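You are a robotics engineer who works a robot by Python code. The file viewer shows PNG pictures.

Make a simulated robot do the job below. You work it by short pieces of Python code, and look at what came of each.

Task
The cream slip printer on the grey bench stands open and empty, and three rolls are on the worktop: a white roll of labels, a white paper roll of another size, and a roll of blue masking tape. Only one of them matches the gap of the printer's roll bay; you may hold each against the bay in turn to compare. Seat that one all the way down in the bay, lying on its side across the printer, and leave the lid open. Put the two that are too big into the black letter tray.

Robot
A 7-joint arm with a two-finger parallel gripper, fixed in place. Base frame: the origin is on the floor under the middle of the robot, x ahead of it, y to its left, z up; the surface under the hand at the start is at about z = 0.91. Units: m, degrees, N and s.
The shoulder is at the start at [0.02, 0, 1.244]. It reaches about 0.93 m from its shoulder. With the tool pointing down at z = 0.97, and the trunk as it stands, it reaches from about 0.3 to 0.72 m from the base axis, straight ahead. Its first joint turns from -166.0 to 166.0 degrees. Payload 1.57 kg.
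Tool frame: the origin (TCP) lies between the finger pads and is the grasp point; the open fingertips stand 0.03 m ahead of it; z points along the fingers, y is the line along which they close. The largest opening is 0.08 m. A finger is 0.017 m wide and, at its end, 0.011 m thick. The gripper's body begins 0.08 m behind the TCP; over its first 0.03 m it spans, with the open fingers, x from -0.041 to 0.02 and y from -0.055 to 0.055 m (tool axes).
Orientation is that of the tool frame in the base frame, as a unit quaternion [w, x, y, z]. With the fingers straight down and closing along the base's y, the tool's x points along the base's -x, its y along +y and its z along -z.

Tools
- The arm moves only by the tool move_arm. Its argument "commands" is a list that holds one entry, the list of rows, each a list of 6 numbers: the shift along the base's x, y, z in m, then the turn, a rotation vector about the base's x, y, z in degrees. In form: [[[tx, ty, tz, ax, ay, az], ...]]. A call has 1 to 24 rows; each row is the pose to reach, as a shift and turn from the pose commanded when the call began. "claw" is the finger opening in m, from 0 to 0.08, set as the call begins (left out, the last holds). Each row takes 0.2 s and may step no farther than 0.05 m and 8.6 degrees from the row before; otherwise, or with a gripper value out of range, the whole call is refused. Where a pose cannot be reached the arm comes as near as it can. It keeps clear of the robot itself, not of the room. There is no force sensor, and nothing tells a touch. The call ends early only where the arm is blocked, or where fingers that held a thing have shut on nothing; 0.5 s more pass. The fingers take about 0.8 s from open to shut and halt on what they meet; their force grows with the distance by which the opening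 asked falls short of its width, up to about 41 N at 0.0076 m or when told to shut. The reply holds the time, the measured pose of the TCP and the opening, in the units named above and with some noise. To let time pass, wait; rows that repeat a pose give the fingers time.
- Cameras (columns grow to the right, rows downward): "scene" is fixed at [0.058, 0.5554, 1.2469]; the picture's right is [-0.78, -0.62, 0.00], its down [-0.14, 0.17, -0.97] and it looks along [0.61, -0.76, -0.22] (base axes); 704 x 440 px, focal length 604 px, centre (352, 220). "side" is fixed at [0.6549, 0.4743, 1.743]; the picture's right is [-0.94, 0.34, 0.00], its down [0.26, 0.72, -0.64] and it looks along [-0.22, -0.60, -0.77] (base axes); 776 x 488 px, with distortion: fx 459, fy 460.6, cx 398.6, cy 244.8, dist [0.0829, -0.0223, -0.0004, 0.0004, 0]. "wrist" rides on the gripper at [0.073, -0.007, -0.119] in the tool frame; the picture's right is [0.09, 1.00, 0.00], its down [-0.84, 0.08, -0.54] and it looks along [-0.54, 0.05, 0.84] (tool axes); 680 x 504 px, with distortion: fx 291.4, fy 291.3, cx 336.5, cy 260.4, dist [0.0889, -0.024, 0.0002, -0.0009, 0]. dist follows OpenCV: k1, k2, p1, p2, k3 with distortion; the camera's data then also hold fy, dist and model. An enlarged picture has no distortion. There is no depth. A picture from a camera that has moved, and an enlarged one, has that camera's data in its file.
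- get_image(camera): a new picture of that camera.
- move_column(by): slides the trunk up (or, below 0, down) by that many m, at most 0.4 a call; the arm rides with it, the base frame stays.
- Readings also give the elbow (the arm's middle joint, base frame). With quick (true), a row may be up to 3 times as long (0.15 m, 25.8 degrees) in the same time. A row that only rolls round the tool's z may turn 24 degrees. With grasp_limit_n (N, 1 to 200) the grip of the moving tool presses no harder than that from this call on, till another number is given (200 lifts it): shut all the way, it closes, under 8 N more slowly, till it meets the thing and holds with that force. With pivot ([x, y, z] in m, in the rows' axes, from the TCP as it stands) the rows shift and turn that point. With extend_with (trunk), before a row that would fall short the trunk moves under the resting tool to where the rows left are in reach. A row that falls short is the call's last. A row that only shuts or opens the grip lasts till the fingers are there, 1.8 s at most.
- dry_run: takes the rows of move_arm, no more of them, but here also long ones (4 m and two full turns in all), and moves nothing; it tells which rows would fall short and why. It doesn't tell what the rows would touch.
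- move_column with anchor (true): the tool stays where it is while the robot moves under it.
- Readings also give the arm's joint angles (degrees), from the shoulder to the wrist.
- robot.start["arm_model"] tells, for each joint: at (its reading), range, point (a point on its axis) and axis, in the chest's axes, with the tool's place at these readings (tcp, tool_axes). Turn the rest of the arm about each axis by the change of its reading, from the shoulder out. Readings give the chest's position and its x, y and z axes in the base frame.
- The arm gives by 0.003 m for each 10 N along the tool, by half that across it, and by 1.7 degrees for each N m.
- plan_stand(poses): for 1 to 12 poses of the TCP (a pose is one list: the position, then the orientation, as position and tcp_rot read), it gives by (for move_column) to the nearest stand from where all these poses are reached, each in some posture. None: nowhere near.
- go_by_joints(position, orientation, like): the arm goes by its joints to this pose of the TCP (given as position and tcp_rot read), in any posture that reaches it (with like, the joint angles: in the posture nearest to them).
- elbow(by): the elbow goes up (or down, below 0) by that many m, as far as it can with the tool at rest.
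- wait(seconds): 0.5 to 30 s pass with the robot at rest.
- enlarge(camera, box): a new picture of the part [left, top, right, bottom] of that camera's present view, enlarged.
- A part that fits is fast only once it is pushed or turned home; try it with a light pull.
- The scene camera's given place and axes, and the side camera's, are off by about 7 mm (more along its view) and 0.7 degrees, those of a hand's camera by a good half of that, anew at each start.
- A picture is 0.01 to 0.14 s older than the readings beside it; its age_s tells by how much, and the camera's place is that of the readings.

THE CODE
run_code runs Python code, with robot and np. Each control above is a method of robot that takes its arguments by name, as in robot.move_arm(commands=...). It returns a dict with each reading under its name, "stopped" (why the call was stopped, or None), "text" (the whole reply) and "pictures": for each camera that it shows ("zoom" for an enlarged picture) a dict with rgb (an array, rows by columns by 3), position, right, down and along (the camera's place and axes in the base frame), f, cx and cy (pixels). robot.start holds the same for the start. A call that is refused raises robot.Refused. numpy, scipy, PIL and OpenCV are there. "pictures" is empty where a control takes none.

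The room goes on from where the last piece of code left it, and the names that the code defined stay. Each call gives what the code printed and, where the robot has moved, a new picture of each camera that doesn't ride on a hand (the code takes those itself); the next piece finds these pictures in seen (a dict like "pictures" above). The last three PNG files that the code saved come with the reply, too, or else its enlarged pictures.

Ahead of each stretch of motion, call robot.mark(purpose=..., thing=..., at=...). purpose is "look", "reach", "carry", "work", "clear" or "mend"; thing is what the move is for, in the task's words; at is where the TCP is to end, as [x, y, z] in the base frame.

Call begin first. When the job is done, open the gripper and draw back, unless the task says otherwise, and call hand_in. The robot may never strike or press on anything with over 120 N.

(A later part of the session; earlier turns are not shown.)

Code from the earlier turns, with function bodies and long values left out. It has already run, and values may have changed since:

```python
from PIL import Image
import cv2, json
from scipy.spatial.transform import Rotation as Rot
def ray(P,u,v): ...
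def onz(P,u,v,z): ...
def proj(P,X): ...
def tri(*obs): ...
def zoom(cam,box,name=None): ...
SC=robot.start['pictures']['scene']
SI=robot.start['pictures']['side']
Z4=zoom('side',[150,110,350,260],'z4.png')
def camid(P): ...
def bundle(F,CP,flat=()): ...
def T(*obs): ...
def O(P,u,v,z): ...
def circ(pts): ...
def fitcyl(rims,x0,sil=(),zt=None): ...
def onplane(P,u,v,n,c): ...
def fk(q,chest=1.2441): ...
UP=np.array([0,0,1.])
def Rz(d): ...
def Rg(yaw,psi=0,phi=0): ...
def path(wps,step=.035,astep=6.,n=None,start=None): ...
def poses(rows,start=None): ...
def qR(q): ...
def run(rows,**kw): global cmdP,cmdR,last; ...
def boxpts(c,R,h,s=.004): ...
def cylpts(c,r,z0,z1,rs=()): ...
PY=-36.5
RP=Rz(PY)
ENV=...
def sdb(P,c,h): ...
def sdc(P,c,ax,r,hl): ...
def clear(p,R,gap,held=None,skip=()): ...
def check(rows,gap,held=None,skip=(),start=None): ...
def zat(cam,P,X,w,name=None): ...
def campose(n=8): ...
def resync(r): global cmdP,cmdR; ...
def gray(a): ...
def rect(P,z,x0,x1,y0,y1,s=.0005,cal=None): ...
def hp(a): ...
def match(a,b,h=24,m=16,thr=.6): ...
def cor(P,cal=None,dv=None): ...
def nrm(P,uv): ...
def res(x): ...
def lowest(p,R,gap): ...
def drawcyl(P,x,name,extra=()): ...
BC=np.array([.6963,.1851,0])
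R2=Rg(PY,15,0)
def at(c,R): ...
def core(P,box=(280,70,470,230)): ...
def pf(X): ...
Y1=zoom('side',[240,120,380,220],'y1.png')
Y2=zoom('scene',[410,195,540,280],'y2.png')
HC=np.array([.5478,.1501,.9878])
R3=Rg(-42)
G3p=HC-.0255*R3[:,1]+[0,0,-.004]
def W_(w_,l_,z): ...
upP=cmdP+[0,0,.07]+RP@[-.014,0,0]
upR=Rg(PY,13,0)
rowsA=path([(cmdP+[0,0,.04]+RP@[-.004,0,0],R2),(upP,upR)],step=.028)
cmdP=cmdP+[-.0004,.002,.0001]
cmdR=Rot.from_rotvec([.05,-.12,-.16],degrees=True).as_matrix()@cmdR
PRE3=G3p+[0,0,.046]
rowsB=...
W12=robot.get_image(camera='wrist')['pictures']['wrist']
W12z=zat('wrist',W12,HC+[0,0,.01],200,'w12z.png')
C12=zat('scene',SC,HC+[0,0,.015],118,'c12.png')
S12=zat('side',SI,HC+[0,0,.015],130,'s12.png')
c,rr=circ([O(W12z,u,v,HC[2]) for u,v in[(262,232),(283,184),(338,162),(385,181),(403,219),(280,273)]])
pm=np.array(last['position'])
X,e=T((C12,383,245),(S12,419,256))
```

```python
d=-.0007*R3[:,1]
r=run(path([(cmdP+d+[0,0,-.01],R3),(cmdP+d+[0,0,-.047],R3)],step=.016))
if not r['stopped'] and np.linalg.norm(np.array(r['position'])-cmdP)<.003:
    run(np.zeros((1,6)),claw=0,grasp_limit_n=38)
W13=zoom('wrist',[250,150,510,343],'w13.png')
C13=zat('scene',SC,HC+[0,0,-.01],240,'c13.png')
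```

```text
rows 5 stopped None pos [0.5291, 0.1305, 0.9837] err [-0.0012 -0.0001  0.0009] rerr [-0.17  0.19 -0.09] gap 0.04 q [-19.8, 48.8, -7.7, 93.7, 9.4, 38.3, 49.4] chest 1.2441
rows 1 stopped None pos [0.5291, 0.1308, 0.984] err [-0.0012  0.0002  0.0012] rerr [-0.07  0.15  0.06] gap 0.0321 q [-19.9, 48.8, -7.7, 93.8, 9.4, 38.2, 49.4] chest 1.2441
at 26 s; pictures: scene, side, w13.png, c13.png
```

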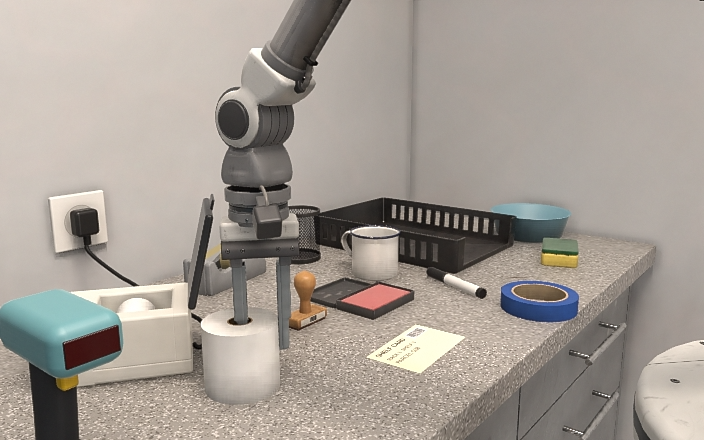

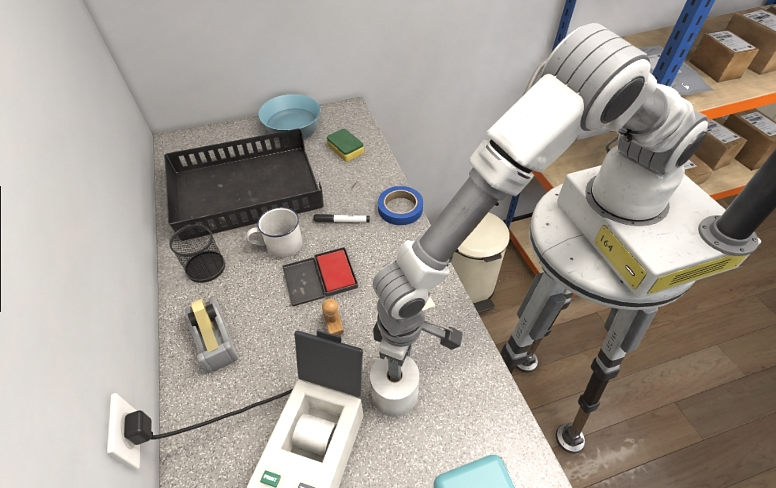

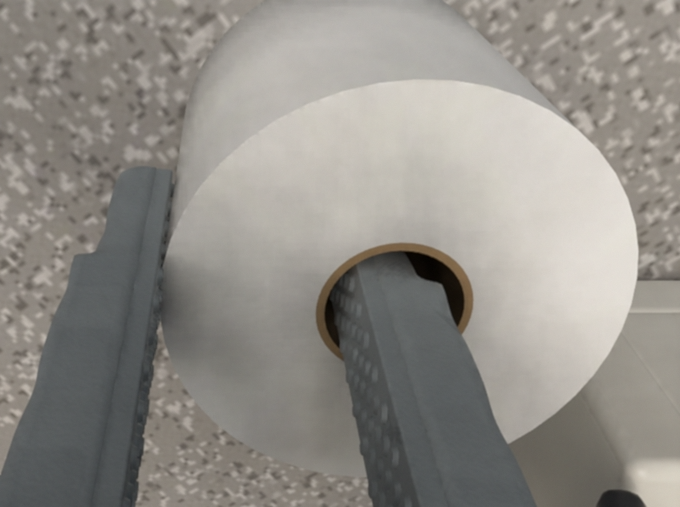

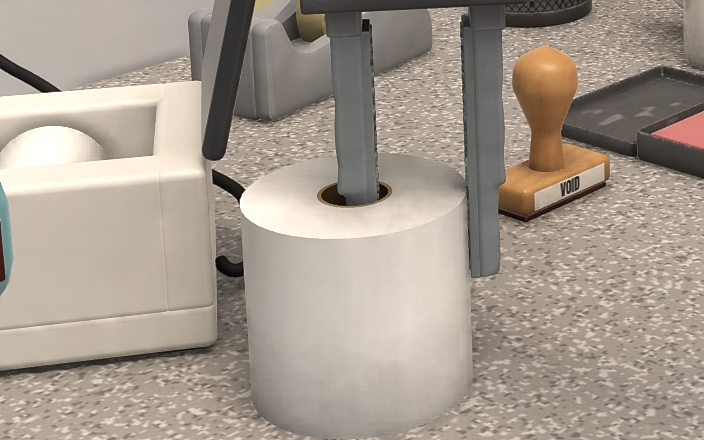

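```python
ENV.pop('big')
I3=np.eye(3)
ENV['tray']=np.r_[boxpts(np.array([.727,-.354,.942]),I3,np.array([.171,.002,.032])),boxpts(np.array([.727,-.605,.942]),I3,np.array([.171,.002,.032])),
  boxpts(np.array([.558,-.368,.942]),I3,np.array([.002,.015,.032])),boxpts(np.array([.558,-.591,.942]),I3,np.array([.002,.015,.032])),boxpts(np.array([.558,-.48,.916]),I3,np.array([.002,.125,.006]))]
ENV['mug']=cylpts([.673,-.269],.044,.91,.99)
ENV['tape']=cylpts([.381,-.2906],.056,.91,.935,(.038,))
heldB=(np.array([0,.0258,.035]),UP,.042,.039)
def atB(c,yaw,lean=0):
    R=Rot.from_rotvec(np.array([-.57,-.82,0])*lean,degrees=True).as_matrix()@Rg(yaw);return (np.array(c)-.074*R[:,2]-.0258*R[:,1],R)
PLB=atB([.612,-.413,.913],-100,.5)
robot.mark(purpose='carry',thing='big white roll',at=PLB[0].round(3).tolist())
st=(cmdP+[-.012,-.010,.025],R3)
rowsA=path([st],n=3);check(rowsA,.032,heldB)
rowsB=path([atB([.505,.04,.965],-52),atB([.515,-.18,.992],-76),atB([.565,-.35,.997],-94,.5),atB([.610,-.412,.988],-100,1)],step=.034,start=st);check(rowsB,.032,heldB,start=st)
run(rowsA)
W14=zoom('wrist',[250,150,510,343])
def ring(P):
    a=P['rgb'].astype(float);m=(a[...,0]>1.35*a[...,2])&(a[...,0]>70);m[:200]=0;m[400:]=0;m[:,:280]=0;m[:,520:]=0;y,x=np.nonzero(m);return np.array([x.mean(),y.mean()]),len(x)
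print(ring(W13),ring(W14))
t=robot.dry_run(commands=[rowsB.tolist()])['text'];print(t)
if np.linalg.norm(ring(W13)[0]-ring(W14)[0])<5 and 'every row' in t and not last['stopped']:
    run(rowsB)
    W15=zoom('wrist',[250,150,510,343]);print(ring(W15))
    W15f=robot.get_image(camera='wrist')['pictures']['wrist'];Image.fromarray(W15f['rgb']).save('w15.png')
    C15=zoom('scene',[380,170,550,280],'c15.png')
    S15=zoom('side',[220,120,390,230],'s15.png')
else: Image.fromarray(W14['rgb']).save('w14.png')
```

```text
n 3 min clearance {'lid': 0.0215, 'printer': 0.0205, 'stamp': 0.1302, 'cable': 0.0943, 'scanner': 0.1225, 'small': 0.0739, 'tray': 0.441, 'mug': 0.339, 'tape': 0.352}
n 19 min clearance {'lid': 0.0306, 'printer': 0.0347, 'stamp': 0.0518, 'cable': 0.1023, 'scanner': 0.1364, 'small': 0.0884, 'tray': 0.016, 'mug': 0.0459, 'tape': 0.0807}
rows 3 stopped None pos [0.5193, 0.1202, 1.0084] err [ 0.001  -0.0004  0.0006] rerr [-0.02  0.26 -0.09] gap 0.0321 q [-19.5, 44.4, -8.2, 97.3, 9.0, 39.1, 48.7] chest 1.244
(array([392.2392, 283.3505]), 2308) (array([391.9807, 283.4953]), 2336)
every row is in reach
rows 19 stopped None pos [0.5833, -0.4073, 1.0618] err [-0.0002 -0.0005  0.0002] rerr [0.1  0.13 0.02] gap 0.0321 q [30.3, 72.4, -22.1, 31.0, 21.6, 77.9, 58.2] chest 1.2441
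(array([391.7174, 283.2174]), 2364)
at 31 s; pictures: scene, side, w15.png, c15.png, s15.png
```

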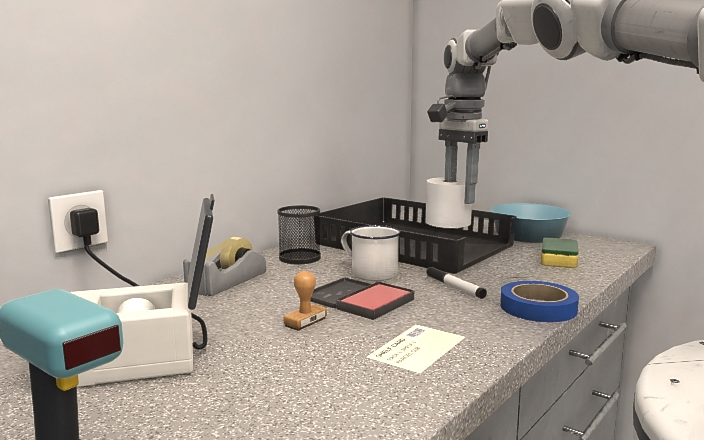

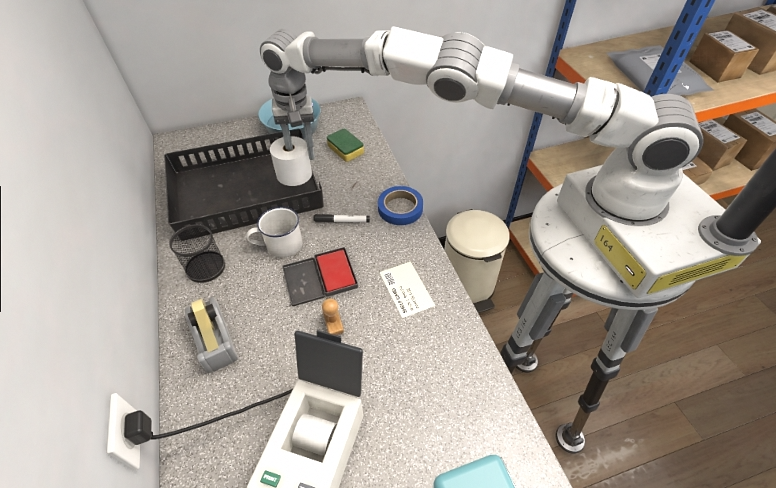

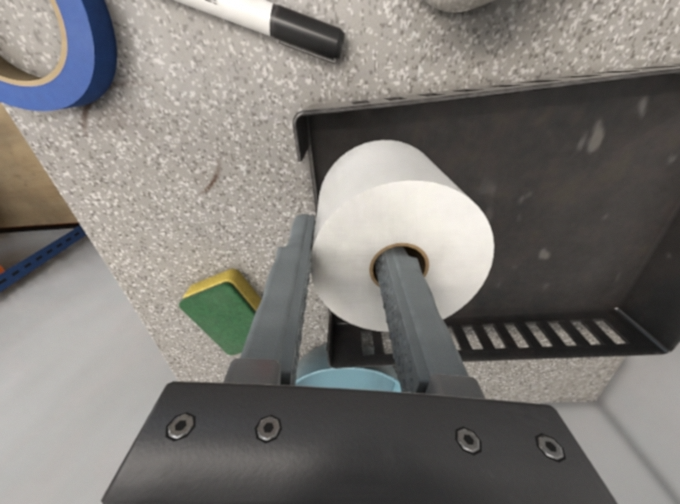

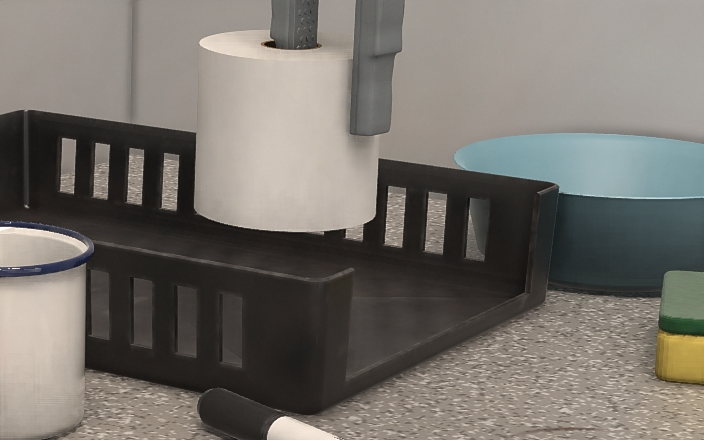

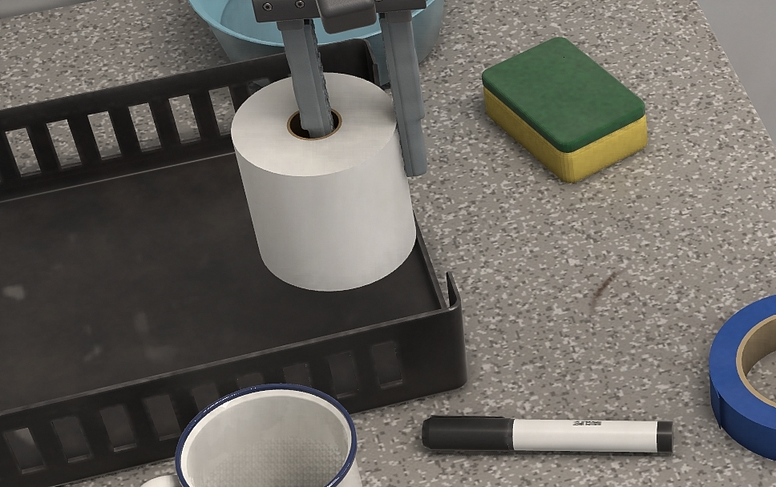

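```python
print('post',T((W15f,300,159),(Y1,432,299),(Y2,300,218)))
print('roll top',T((S15,314.5,123),(C15,291,44)))
print('stain',T((W15f,544.5,254),(S15,14,292)),T((W15f,544.5,254),(Z4,288,246)))
print('near wall',O(W15f,400,97,.974),O(W15f,600,73,.974))
rows=path([atB([.612,-.413,.955],-100,.8),PLB],step=.018);check(rows,.032,heldB);print(clear(*PLB,.04))
print(robot.dry_run(commands=[rows.tolist()])['text'])
```

```text
post (array([ 0.5569, -0.3824,  0.9743]), [0.0006279276565603318, 0.00014731952312330355, 0.0005343393065092053])
roll top (array([ 0.6084, -0.4115,  1.0666]), [1.1709526400625796e-05, 1.1709526400610864e-05])
stain (array([ 0.7922, -0.5191,  0.9122]), [0.0003652807076459708, 0.000365280707645702]) (array([ 0.7922, -0.519 ,  0.9125]), [0.0002232575786173804, 0.00022325757861765147])
near wall [ 0.6227 -0.3523  0.974 ] [ 0.7361 -0.3525  0.974 ]
n 7 min clearance {'lid': 0.3881, 'printer': 0.4264, 'stamp': 0.2789, 'cable': 0.4365, 'scanner': 0.6319, 'small': 0.4843, 'tray': 0.01, 'mug': 0.0703, 'tape': 0.1539}
{'lid': 0.3881, 'printer': 0.4264, 'stamp': 0.2789, 'cable': 0.4365, 'scanner': 0.6319, 'small': 0.4843, 'tray': 0.0115, 'mug': 0.1014, 'tape': 0.1501}
every row is in reach
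at 31 s; pictures: scene, side
```

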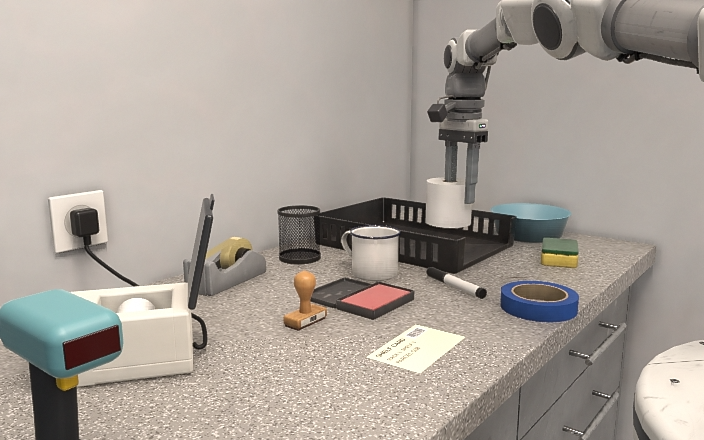

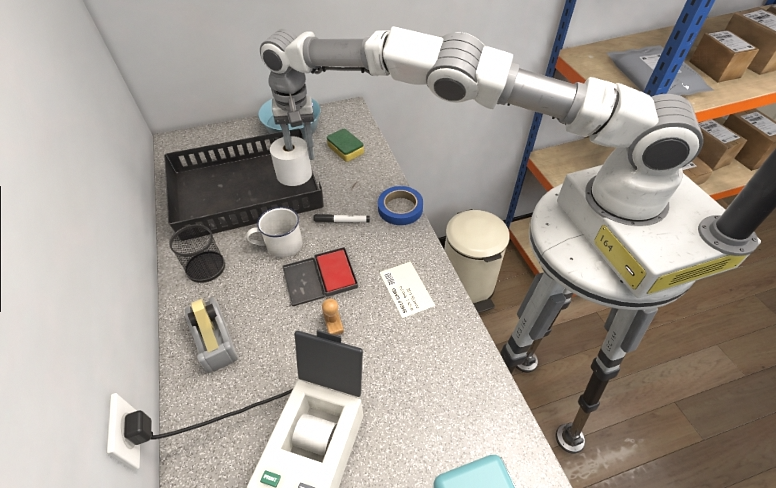

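```python
PLB=atB([.613,-.413,.912],-100,.4)
rows=path([atB([.613,-.413,.955],-100,.8),PLB],step=.018)
r=run(rows)
if not r['stopped'] and np.linalg.norm(np.array(r['position'])-cmdP)<.004:
    robot.mark(purpose='clear',thing='big white roll',at=(cmdP+[0,0,.055]).round(3).tolist())
    run(np.zeros((1,6)),claw=.0385)
W16=zoom('wrist',[250,150,510,343],'w16.png')
S16=zoom('side',[220,120,390,230],'s16.png')
```

```text
rows 7 stopped None pos [0.5866, -0.409, 0.9879] err [-0.0006 -0.0008  0.0021] rerr [-0.21 -0.04  0.18] gap 0.0321 q [31.0, 80.4, -21.3, 26.8, 21.8, 74.0, 59.0] chest 1.2442
rows 1 stopped None pos [0.5865, -0.4086, 0.985] err [-0.0007 -0.0004 -0.0008] rerr [0.13 0.09 0.18] gap 0.0386 q [31.5, 81.6, -21.2, 24.6, 21.8, 75.2, 59.4] chest 1.2441
at 34 s; pictures: scene, side, w16.png, s16.png
```

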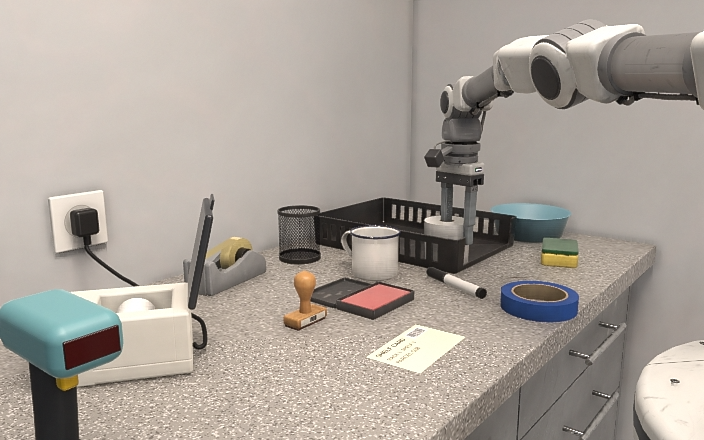

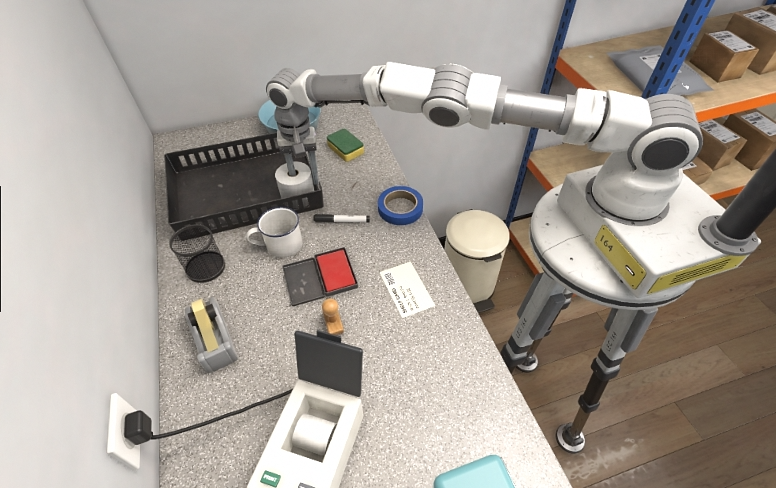

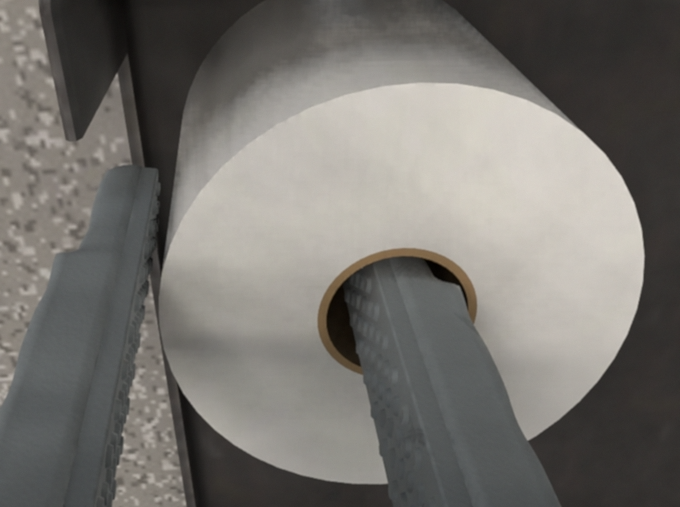

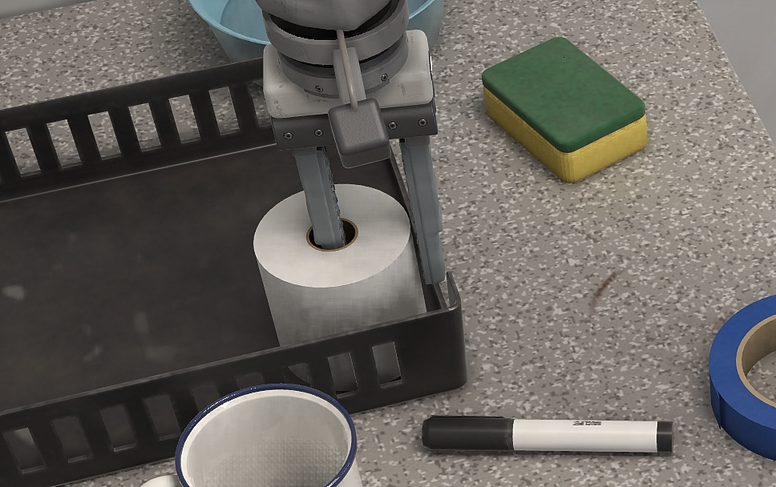

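```python
bc=O(S16,332,235,.9913);print('big now',bc)
ENV['big']=cylpts(bc,.042,.913,.9913,(.0125,.02,.03))
TC=np.array([.381,-.2906,.910]);TY=-60;TP=32
def atT(c,yaw=TY,psi=TP):
    R=Rg(yaw,psi);g=np.array(c)-.047*R[:,1]+[0,0,.016];return (g-.019*R[:,2],R)
GT,RT=atT(TC);print(GT,lowest(GT,RT,.039))
PRET=GT+[0,0,.04]-.008*Rz(TY)[:,0]
rowsUp=path([(cmdP+[0,0,.052],cmdR)],step=.025);st=poses(rowsUp)[-1]
rowsT=path([(st[0]+[-.05,.022,.012],Rg(-92,6)),(np.array([.38,-.32,1.02]),Rg(-65,28)),(PRET,RT)],step=.036,start=st)
check(rowsT,.039,start=st)
PT=atT([.634,-.529,.9135])
r_=[np.r_[q-cmdP,Rot.from_matrix(Q@cmdR.T).as_rotvec(degrees=True)].tolist() for q,Q in[st]+poses(rowsT,st)+[(GT,RT),atT([.42,-.37,.96]),atT([.52,-.48,.99]),atT([.634,-.529,.985]),PT]]
print(robot.dry_run(commands=[r_])['text']);print(clear(*PT,.034))
```

```text
big now [ 0.6123 -0.4128  0.9913]
[ 0.3353 -0.3054  0.9421] 0.9121671571962972
n 12 min clearance {'lid': 0.3684, 'printer': 0.4236, 'stamp': 0.2721, 'cable': 0.4359, 'scanner': 0.5159, 'small': 0.4772, 'tray': 0.0356, 'mug': 0.1042, 'tape': 0.0194, 'big': 0.0167}
every row is in reach
{'lid': 0.4887, 'printer': 0.5238, 'stamp': 0.3623, 'cable': 0.5222, 'scanner': 0.7198, 'small': 0.5774, 'tray': 0.0061, 'mug': 0.1599, 'tape': 0.131, 'big': 0.0236}
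at 34 s; pictures: scene, side
```

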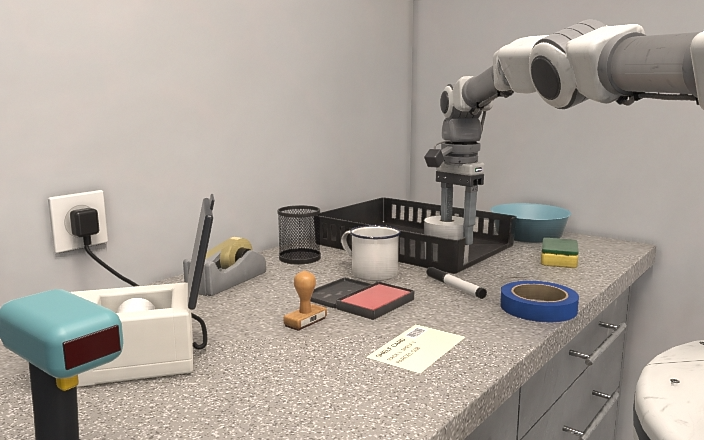

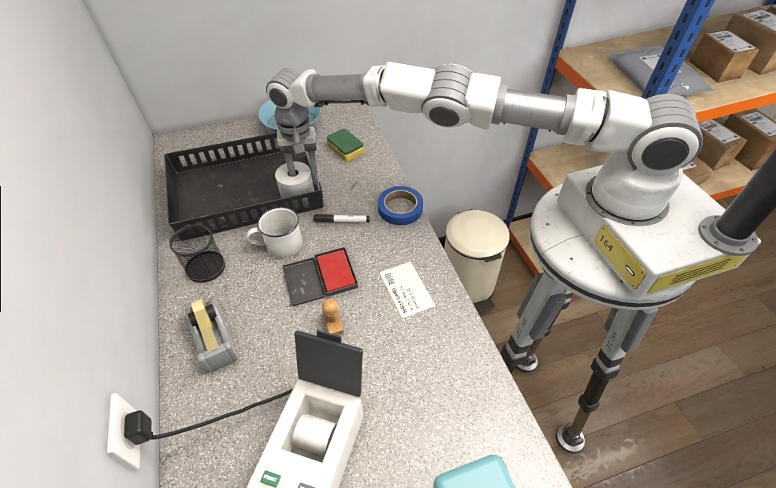

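```python
r=run(rowsUp)
S17=zoom('side',[220,120,390,230],'s17.png')
if not r['stopped']:
    robot.mark(purpose='reach',thing='roll of blue masking tape',at=GT.round(3).tolist())
    run(rowsT)
    W18=robot.get_image(camera='wrist')['pictures']['wrist']
    im=W18['rgb'].copy()
    for rr in(.038,.0558):
        for u,v in proj(cor(W18),[[TC[0]+rr*np.cos(t),TC[1]+rr*np.sin(t),.935] for t in np.linspace(0,6.28,40)]): cv2.circle(im,(int(round(u)),int(round(v))),1,(255,0,0),-1)
    Image.fromarray(im).save('w18.png')
    C18=zoom('scene',[470,200,700,345],'c18.png')
```

```text
rows 5 stopped None pos [0.5869, -0.408, 1.0384] err [-0.0003  0.0002  0.0006] rerr [0.13 0.09 0.18] gap 0.0386 q [31.3, 77.0, -21.3, 25.1, 21.2, 79.3, 59.5] chest 1.2441
rows 12 stopped None pos [0.3293, -0.2991, 0.9836] err [-0.002  -0.0006  0.0015] rerr [0.14 0.03 0.  ] gap 0.0386 q [17.3, 40.0, -22.3, 136.2, 1.7, -22.5, 27.2] chest 1.2441
at 38 s; pictures: scene, side, s17.png, w18.png, c18.png
```

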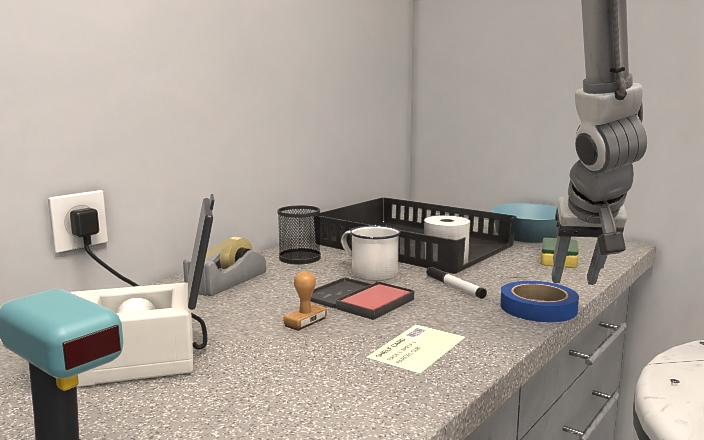

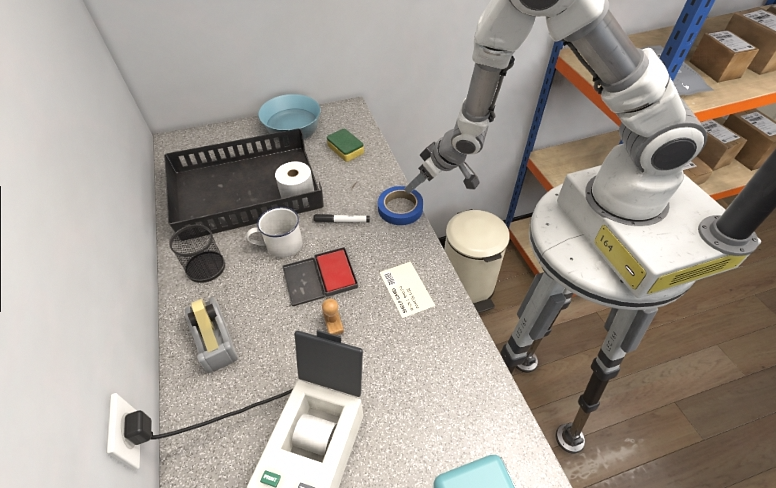

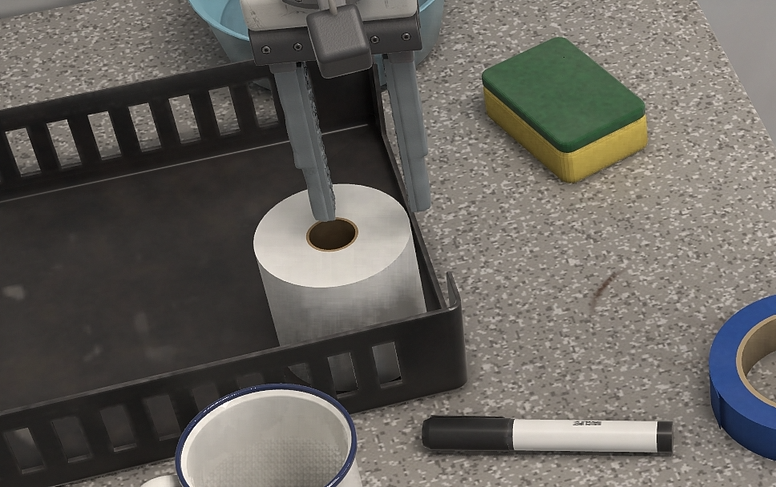

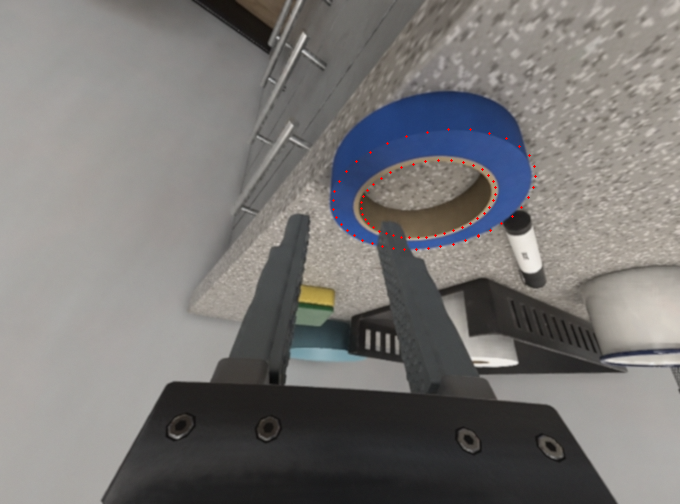

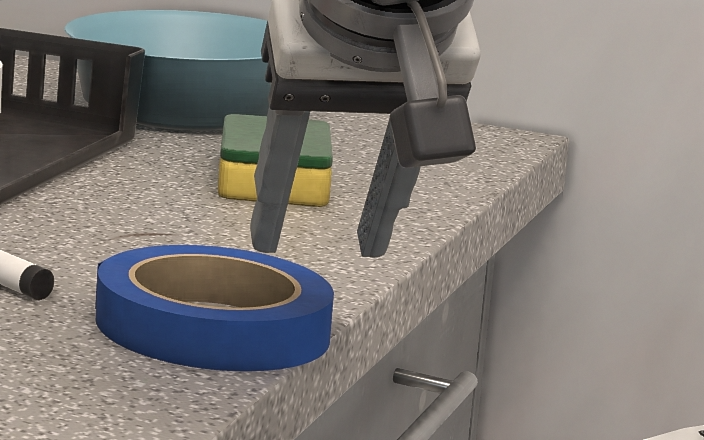

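```python
r=run(path([(GT+[0,0,-.0004],RT)],step=.016))
if not r['stopped'] and np.linalg.norm(np.array(r['position'])-cmdP)<.004:
    run(np.zeros((1,6)),claw=0,grasp_limit_n=35)
W19=zoom('wrist',[260,110,620,377],'w19.png')
C19=zoom('scene',[480,240,640,340],'c19.png')
S19=zoom('side',[355,160,485,242],'s19.png')
```

```text
rows 5 stopped None pos [0.335, -0.3052, 0.9424] err [-0.0003  0.0002  0.0007] rerr [ 0.11  0.14 -0.19] gap 0.0386 q [19.6, 47.9, -19.9, 132.6, 1.9, -26.8, 28.6] chest 1.2441
rows 1 stopped None pos [0.3351, -0.3051, 0.9425] err [-0.0002  0.0003  0.0008] rerr [ 0.11  0.14 -0.19] gap 0.0181 q [19.6, 47.8, -19.9, 132.6, 1.9, -26.7, 28.6] chest 1.2441
at 41 s; pictures: scene, side, w19.png, c19.png, s19.png
```

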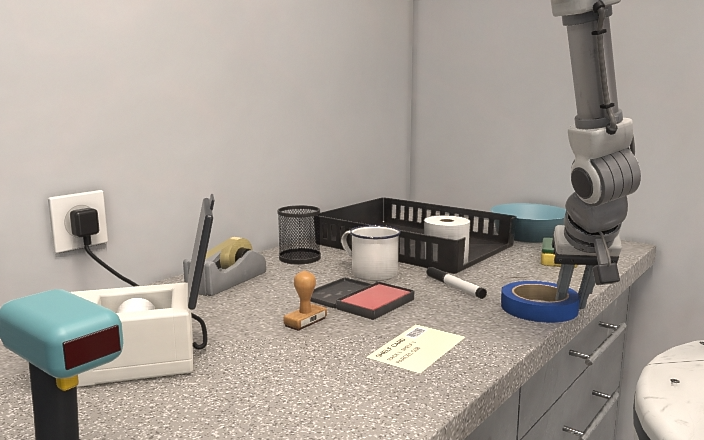

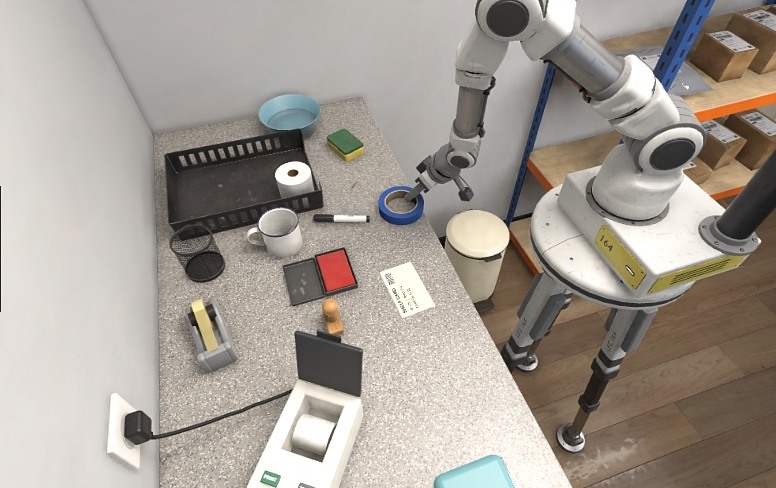

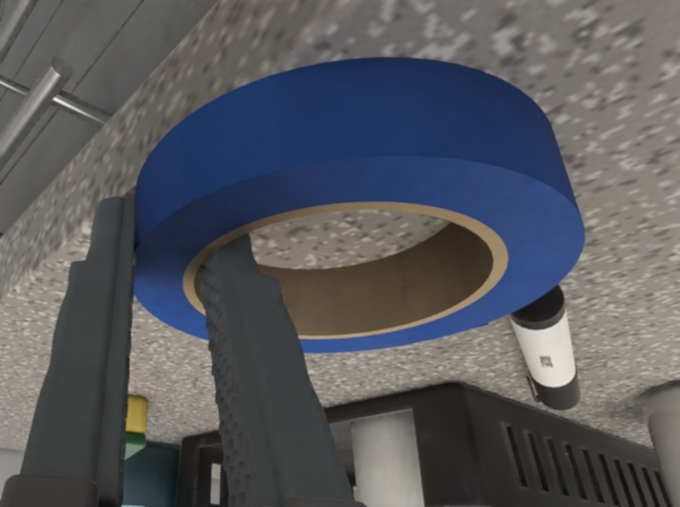

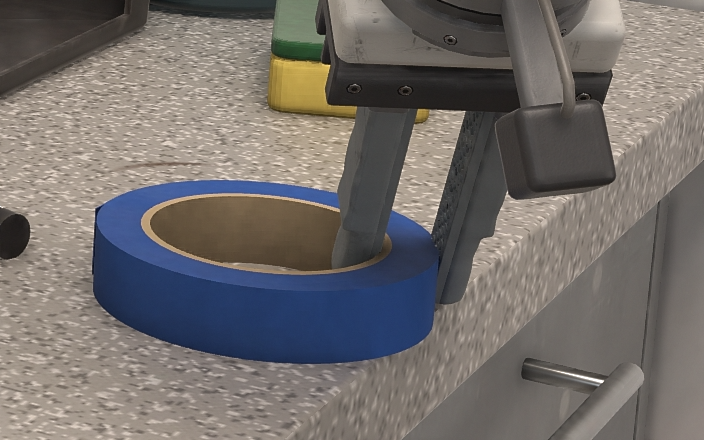

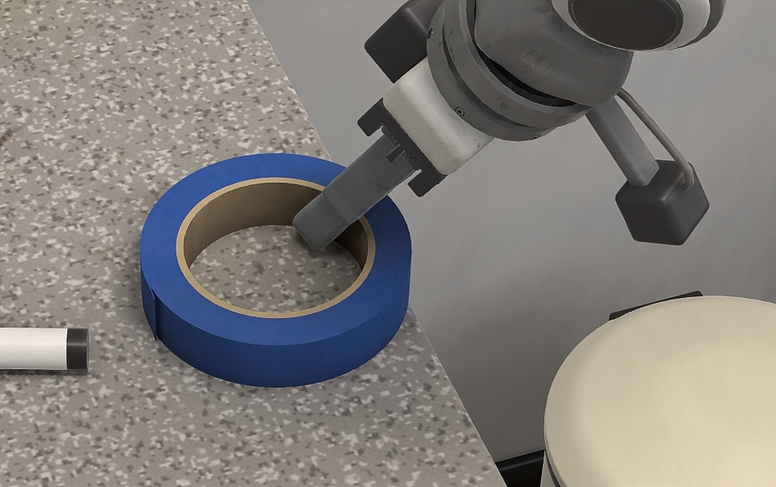

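```python
ENV.pop('tape',None)
tc=O(S19,275.5,247.5,.935);print('tape now',tc);tc[2]=.910
off=RT.T@(tc-cmdP)
heldT=(off+RT.T@[0,0,.0125],RT.T@UP,.056,.0125)
def atT(c): return (np.array(c)-RT@off,RT)
sp=O(Y1,558,100,.94);ENV['sponge']=cylpts(sp,.05,.91,.942,(0,.02,.035))
bw_=T((SI,289.5,111),(SC,529,210))[0];print('sponge',sp,'bowl',bw_);ENV['bowl']=cylpts(bw_,.09,.91,bw_[2])
TG=np.array([.640,-.529,.9135])
robot.mark(purpose='carry',thing='roll of blue masking tape',at=atT(TG)[0].round(3).tolist())
st=atT(tc+[.010,-.006,.025])
rowsA=path([st],n=3)
rowsB=path([atT([.45,-.385,.98]),atT([.54,-.495,.997]),atT([.638,-.529,.985])],step=.033,start=st);check(rowsB,.018,heldT,start=st)
rowsC=path([atT(TG)],step=.018,start=atT([.638,-.529,.985]));check(rowsC,.018,heldT,start=atT([.638,-.529,.985]))
def blue(P):
    a=P['rgb'].astype(float);m=(a[...,2]>1.8*a[...,0])&(a[...,2]>40);y,x=np.nonzero(m);return np.array([x.mean(),y.mean()]),len(x)
run(rowsA)
W20=zoom('wrist',[260,110,620,377]);print(blue(W19),blue(W20))
t=robot.dry_run(commands=[rowsB.tolist()+[np.r_[atT(TG)[0]-cmdP,0,0,0].tolist()]])['text'];print(t)
if np.linalg.norm(blue(W19)[0]-blue(W20)[0])<6 and 'every row' in t and not last['stopped']:
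    run(rowsB)
    W21=zoom('wrist',[260,110,620,377]);print(blue(W21))
    W21f=robot.get_image(camera='wrist')['pictures']['wrist'];Image.fromarray(W21f['rgb']).save('w21.png')
    C21=zoom('scene',[390,170,560,280],'c21.png')
    S21=zoom('side',[210,100,380,210],'s21.png')
else: Image.fromarray(W20['rgb']).save('w20.png')
```

```text
tape now [ 0.38   -0.2896  0.935 ]
sponge [ 0.4479 -0.559   0.94  ] bowl [ 0.5691 -0.6958  0.9709]
n 14 min clearance {'lid': 0.426, 'printer': 0.4424, 'stamp': 0.277, 'cable': 0.4276, 'scanner': 0.5209, 'small': 0.4878, 'tray': 0.0211, 'mug': 0.1495, 'big': 0.0087, 'sponge': 0.052, 'bowl': 0.036}
n 6 min clearance {'lid': 0.4875, 'printer': 0.5223, 'stamp': 0.3613, 'cable': 0.5206, 'scanner': 0.7208, 'small': 0.576, 'tray': 0.018, 'mug': 0.1552, 'big': 0.0211, 'sponge': 0.0697, 'bowl': 0.0326}
rows 3 stopped None pos [0.3453, -0.3113, 0.9676] err [0.     0.0001 0.0009] rerr [ 0.01  0.19 -0.22] gap 0.0181 q [18.8, 43.7, -21.1, 131.7, 1.7, -21.8, 27.6] chest 1.244
(array([360.259 , 175.1807]), 70472) (array([360.2213, 175.0884]), 70740)
every row is in reach
rows 14 stopped None pos [0.5933, -0.5438, 1.0182] err [0.     0.001  0.0015] rerr [-0.22  0.07 -0.12] gap 0.0181 q [36.9, 72.7, -10.3, 42.5, -3.7, 35.2, 25.2] chest 1.2441
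(array([362.087 , 174.0115]), 70917)
at 45 s; pictures: scene, side, w21.png, c21.png, s21.png
```

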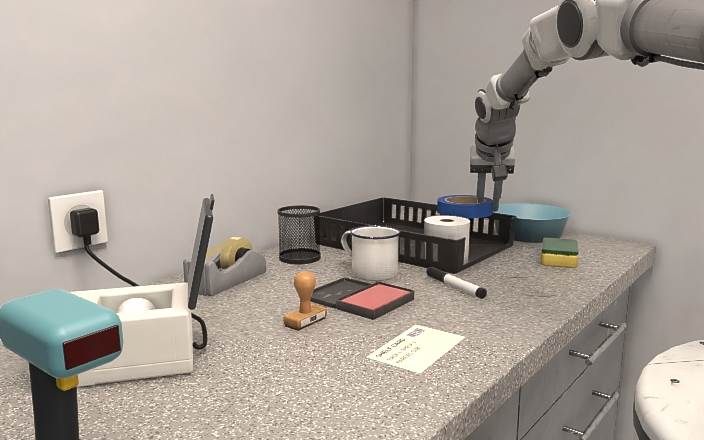

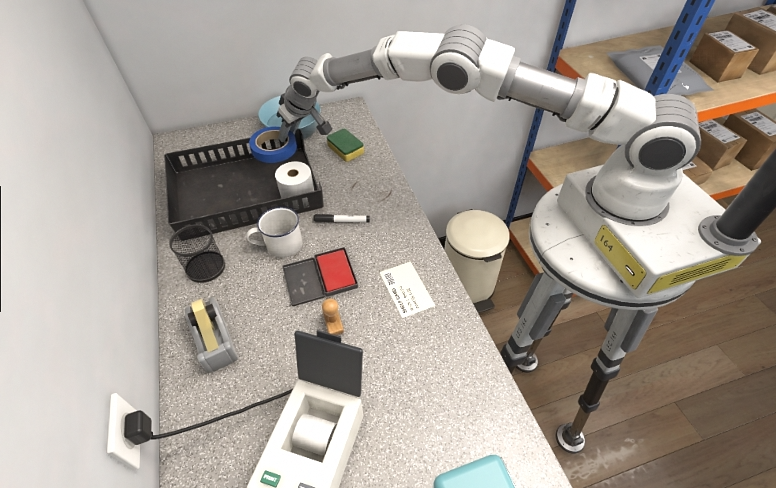

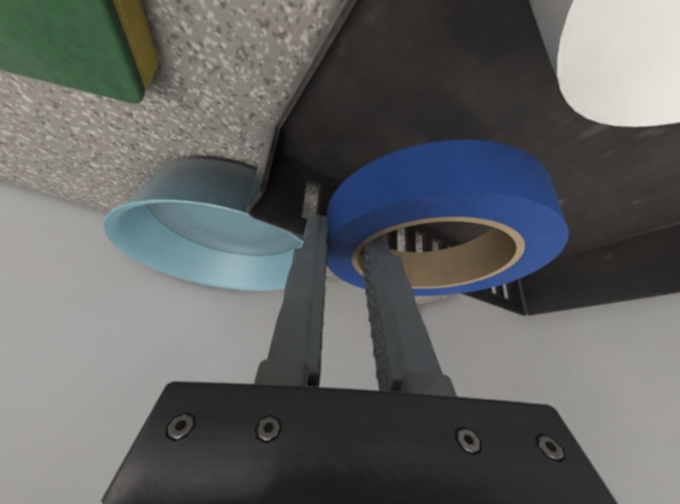

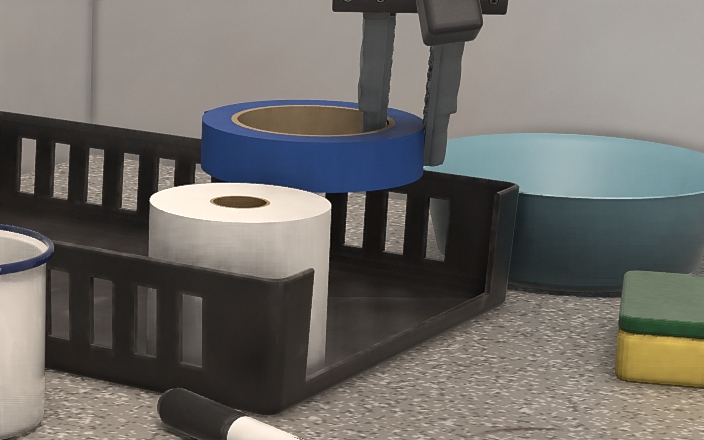

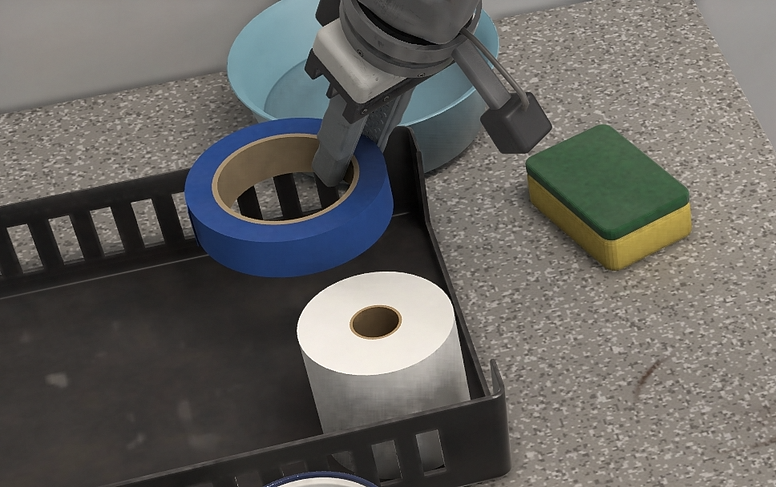

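```python
print('tape top',T((S21,285.5,178),(C21,312,120)))
r=run(path([atT(TG+[0,0,-.0003])],step=.018))
if not r['stopped'] and np.linalg.norm(np.array(r['position'])-cmdP)<.004:
    endP=cmdP+[-.075,.07,.135]
    robot.mark(purpose='clear',thing='roll of blue masking tape',at=endP.round(3).tolist())
    rows=path([(cmdP+[0,0,.045]-.012*Rz(TY)[:,0],RT),(endP,Rg(TY,24))],step=.03);check(rows,.04)
    run(np.zeros((1,6)),claw=.04)
    S22=zoom('side',[210,100,380,210],'s22.png')
    run(rows)
S23=zoom('side',[150,100,380,260],'s23.png')
S24=zoom('side',[230,310,450,488],'s24.png')
```

```text
tape top (array([ 0.6377, -0.5284,  1.01  ]), [0.00021453788128768795, 0.0002145378812875344])
rows 6 stopped None pos [0.5953, -0.5443, 0.9462] err [0.     0.0005 0.0013] rerr [-0.28 -0.02 -0.1 ] gap 0.0182 q [37.2, 81.8, -10.9, 35.8, -3.5, 32.8, 26.6] chest 1.2441
n 8 min clearance {'lid': 0.4744, 'printer': 0.5182, 'stamp': 0.359, 'cable': 0.5206, 'scanner': 0.6711, 'small': 0.5736, 'tray': 0.0102, 'mug': 0.1552, 'big': 0.0227, 'sponge': 0.0597, 'bowl': 0.0261}
rows 1 stopped None pos [0.595, -0.5434, 0.9445] err [-0.0003  0.0014 -0.0004] rerr [-0.03 -0.04 -0.06] gap 0.0403 q [37.2, 82.0, -10.8, 35.7, -3.5, 32.8, 26.6] chest 1.2441
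rows 8 stopped None pos [0.5211, -0.4758, 1.0804] err [ 0.0008 -0.001   0.0005] rerr [-0.04 -0.23  0.14] gap 0.0403 q [36.2, 51.0, -8.3, 72.9, -2.5, 33.6, 21.6] chest 1.2441
at 49 s; pictures: scene, side, s22.png, s23.png, s24.png
```

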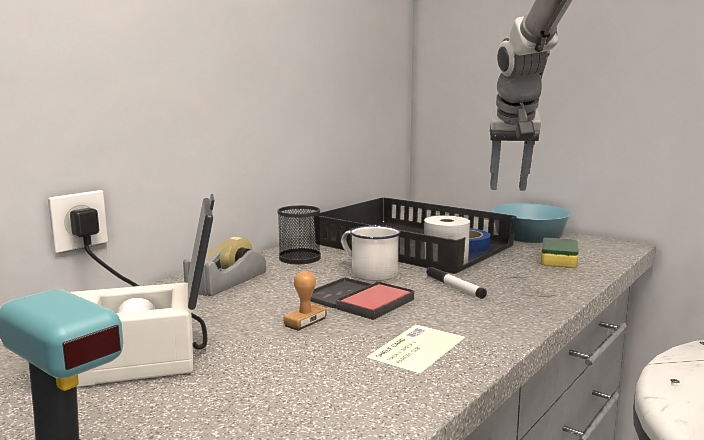

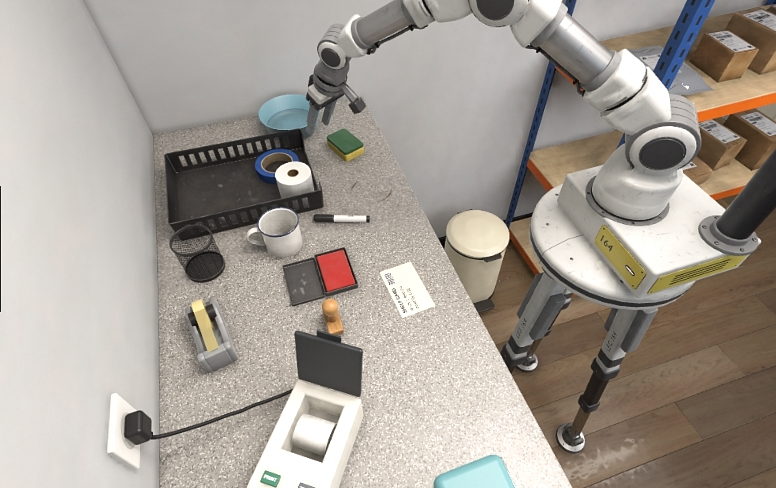

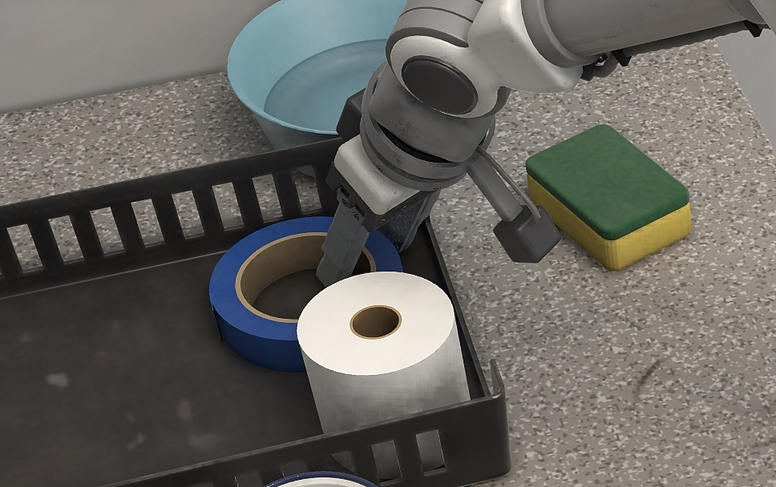

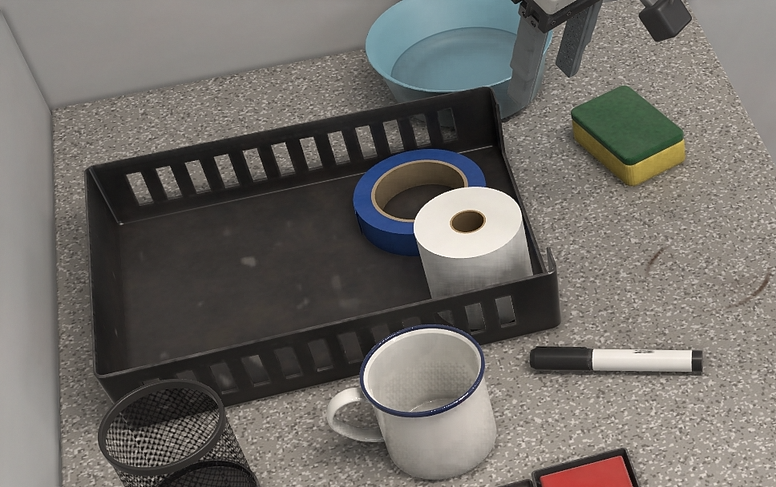

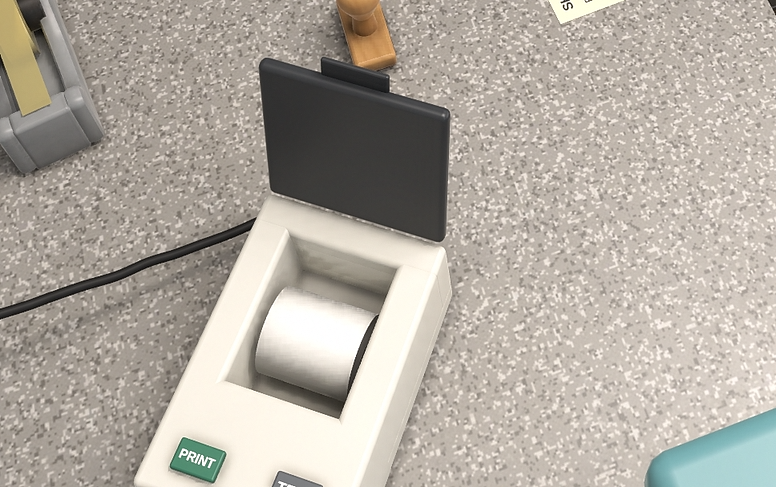

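```python
xe=np.r_[(BC+RP@[0,.0015,0])[:2],.958,np.radians(PY),.025,.057]
E1=zoom('side',[255,375,385,475]);drawcyl(E1,xe,'e1.png')
E2=zoom('scene',[80,265,220,350]);drawcyl(E2,xe,'e2.png')
N=robot.get_image(camera='side')['pictures']['side']
a,b=gray(SI['rgb']),gray(N['rgb']);Image.fromarray(np.clip(np.dstack([a,b,b]),0,255).astype('uint8')).save('e3.png')
```

```text
at 49 s; pictures: e1.png, e2.png, e3.png
```

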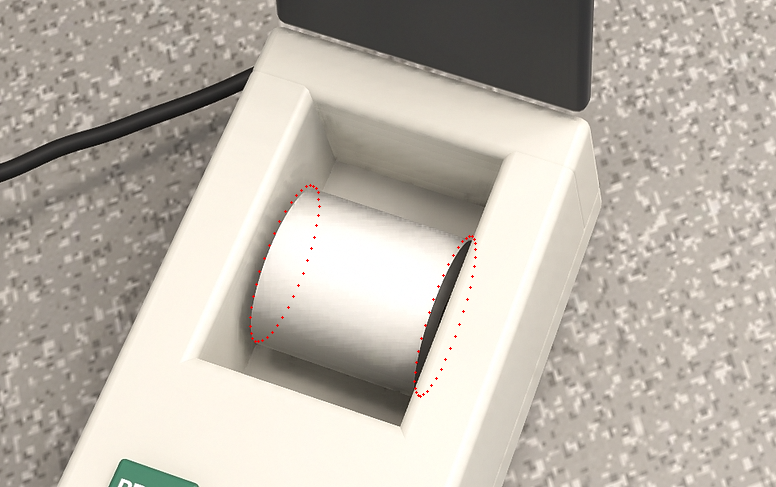

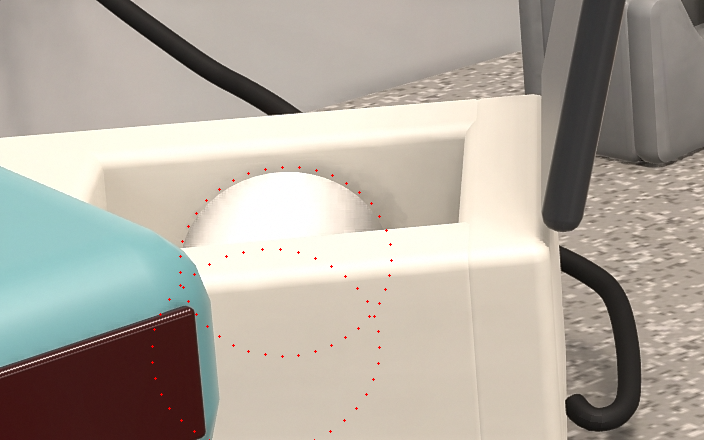

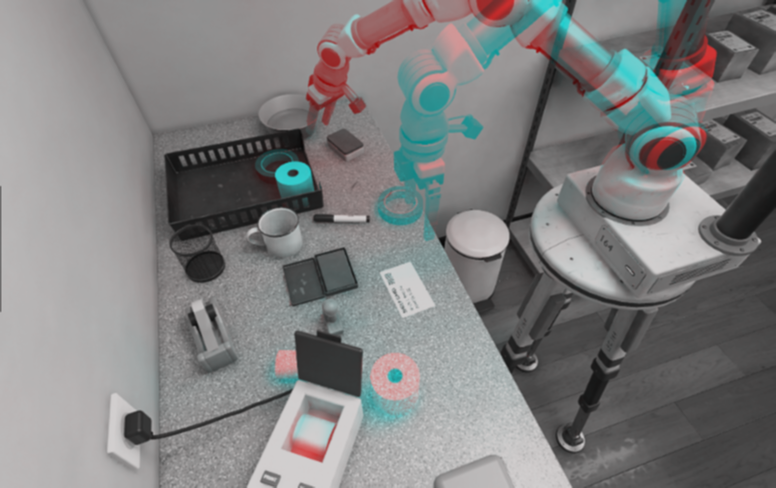

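Request:
hand_in()

```text
Handed in.
```

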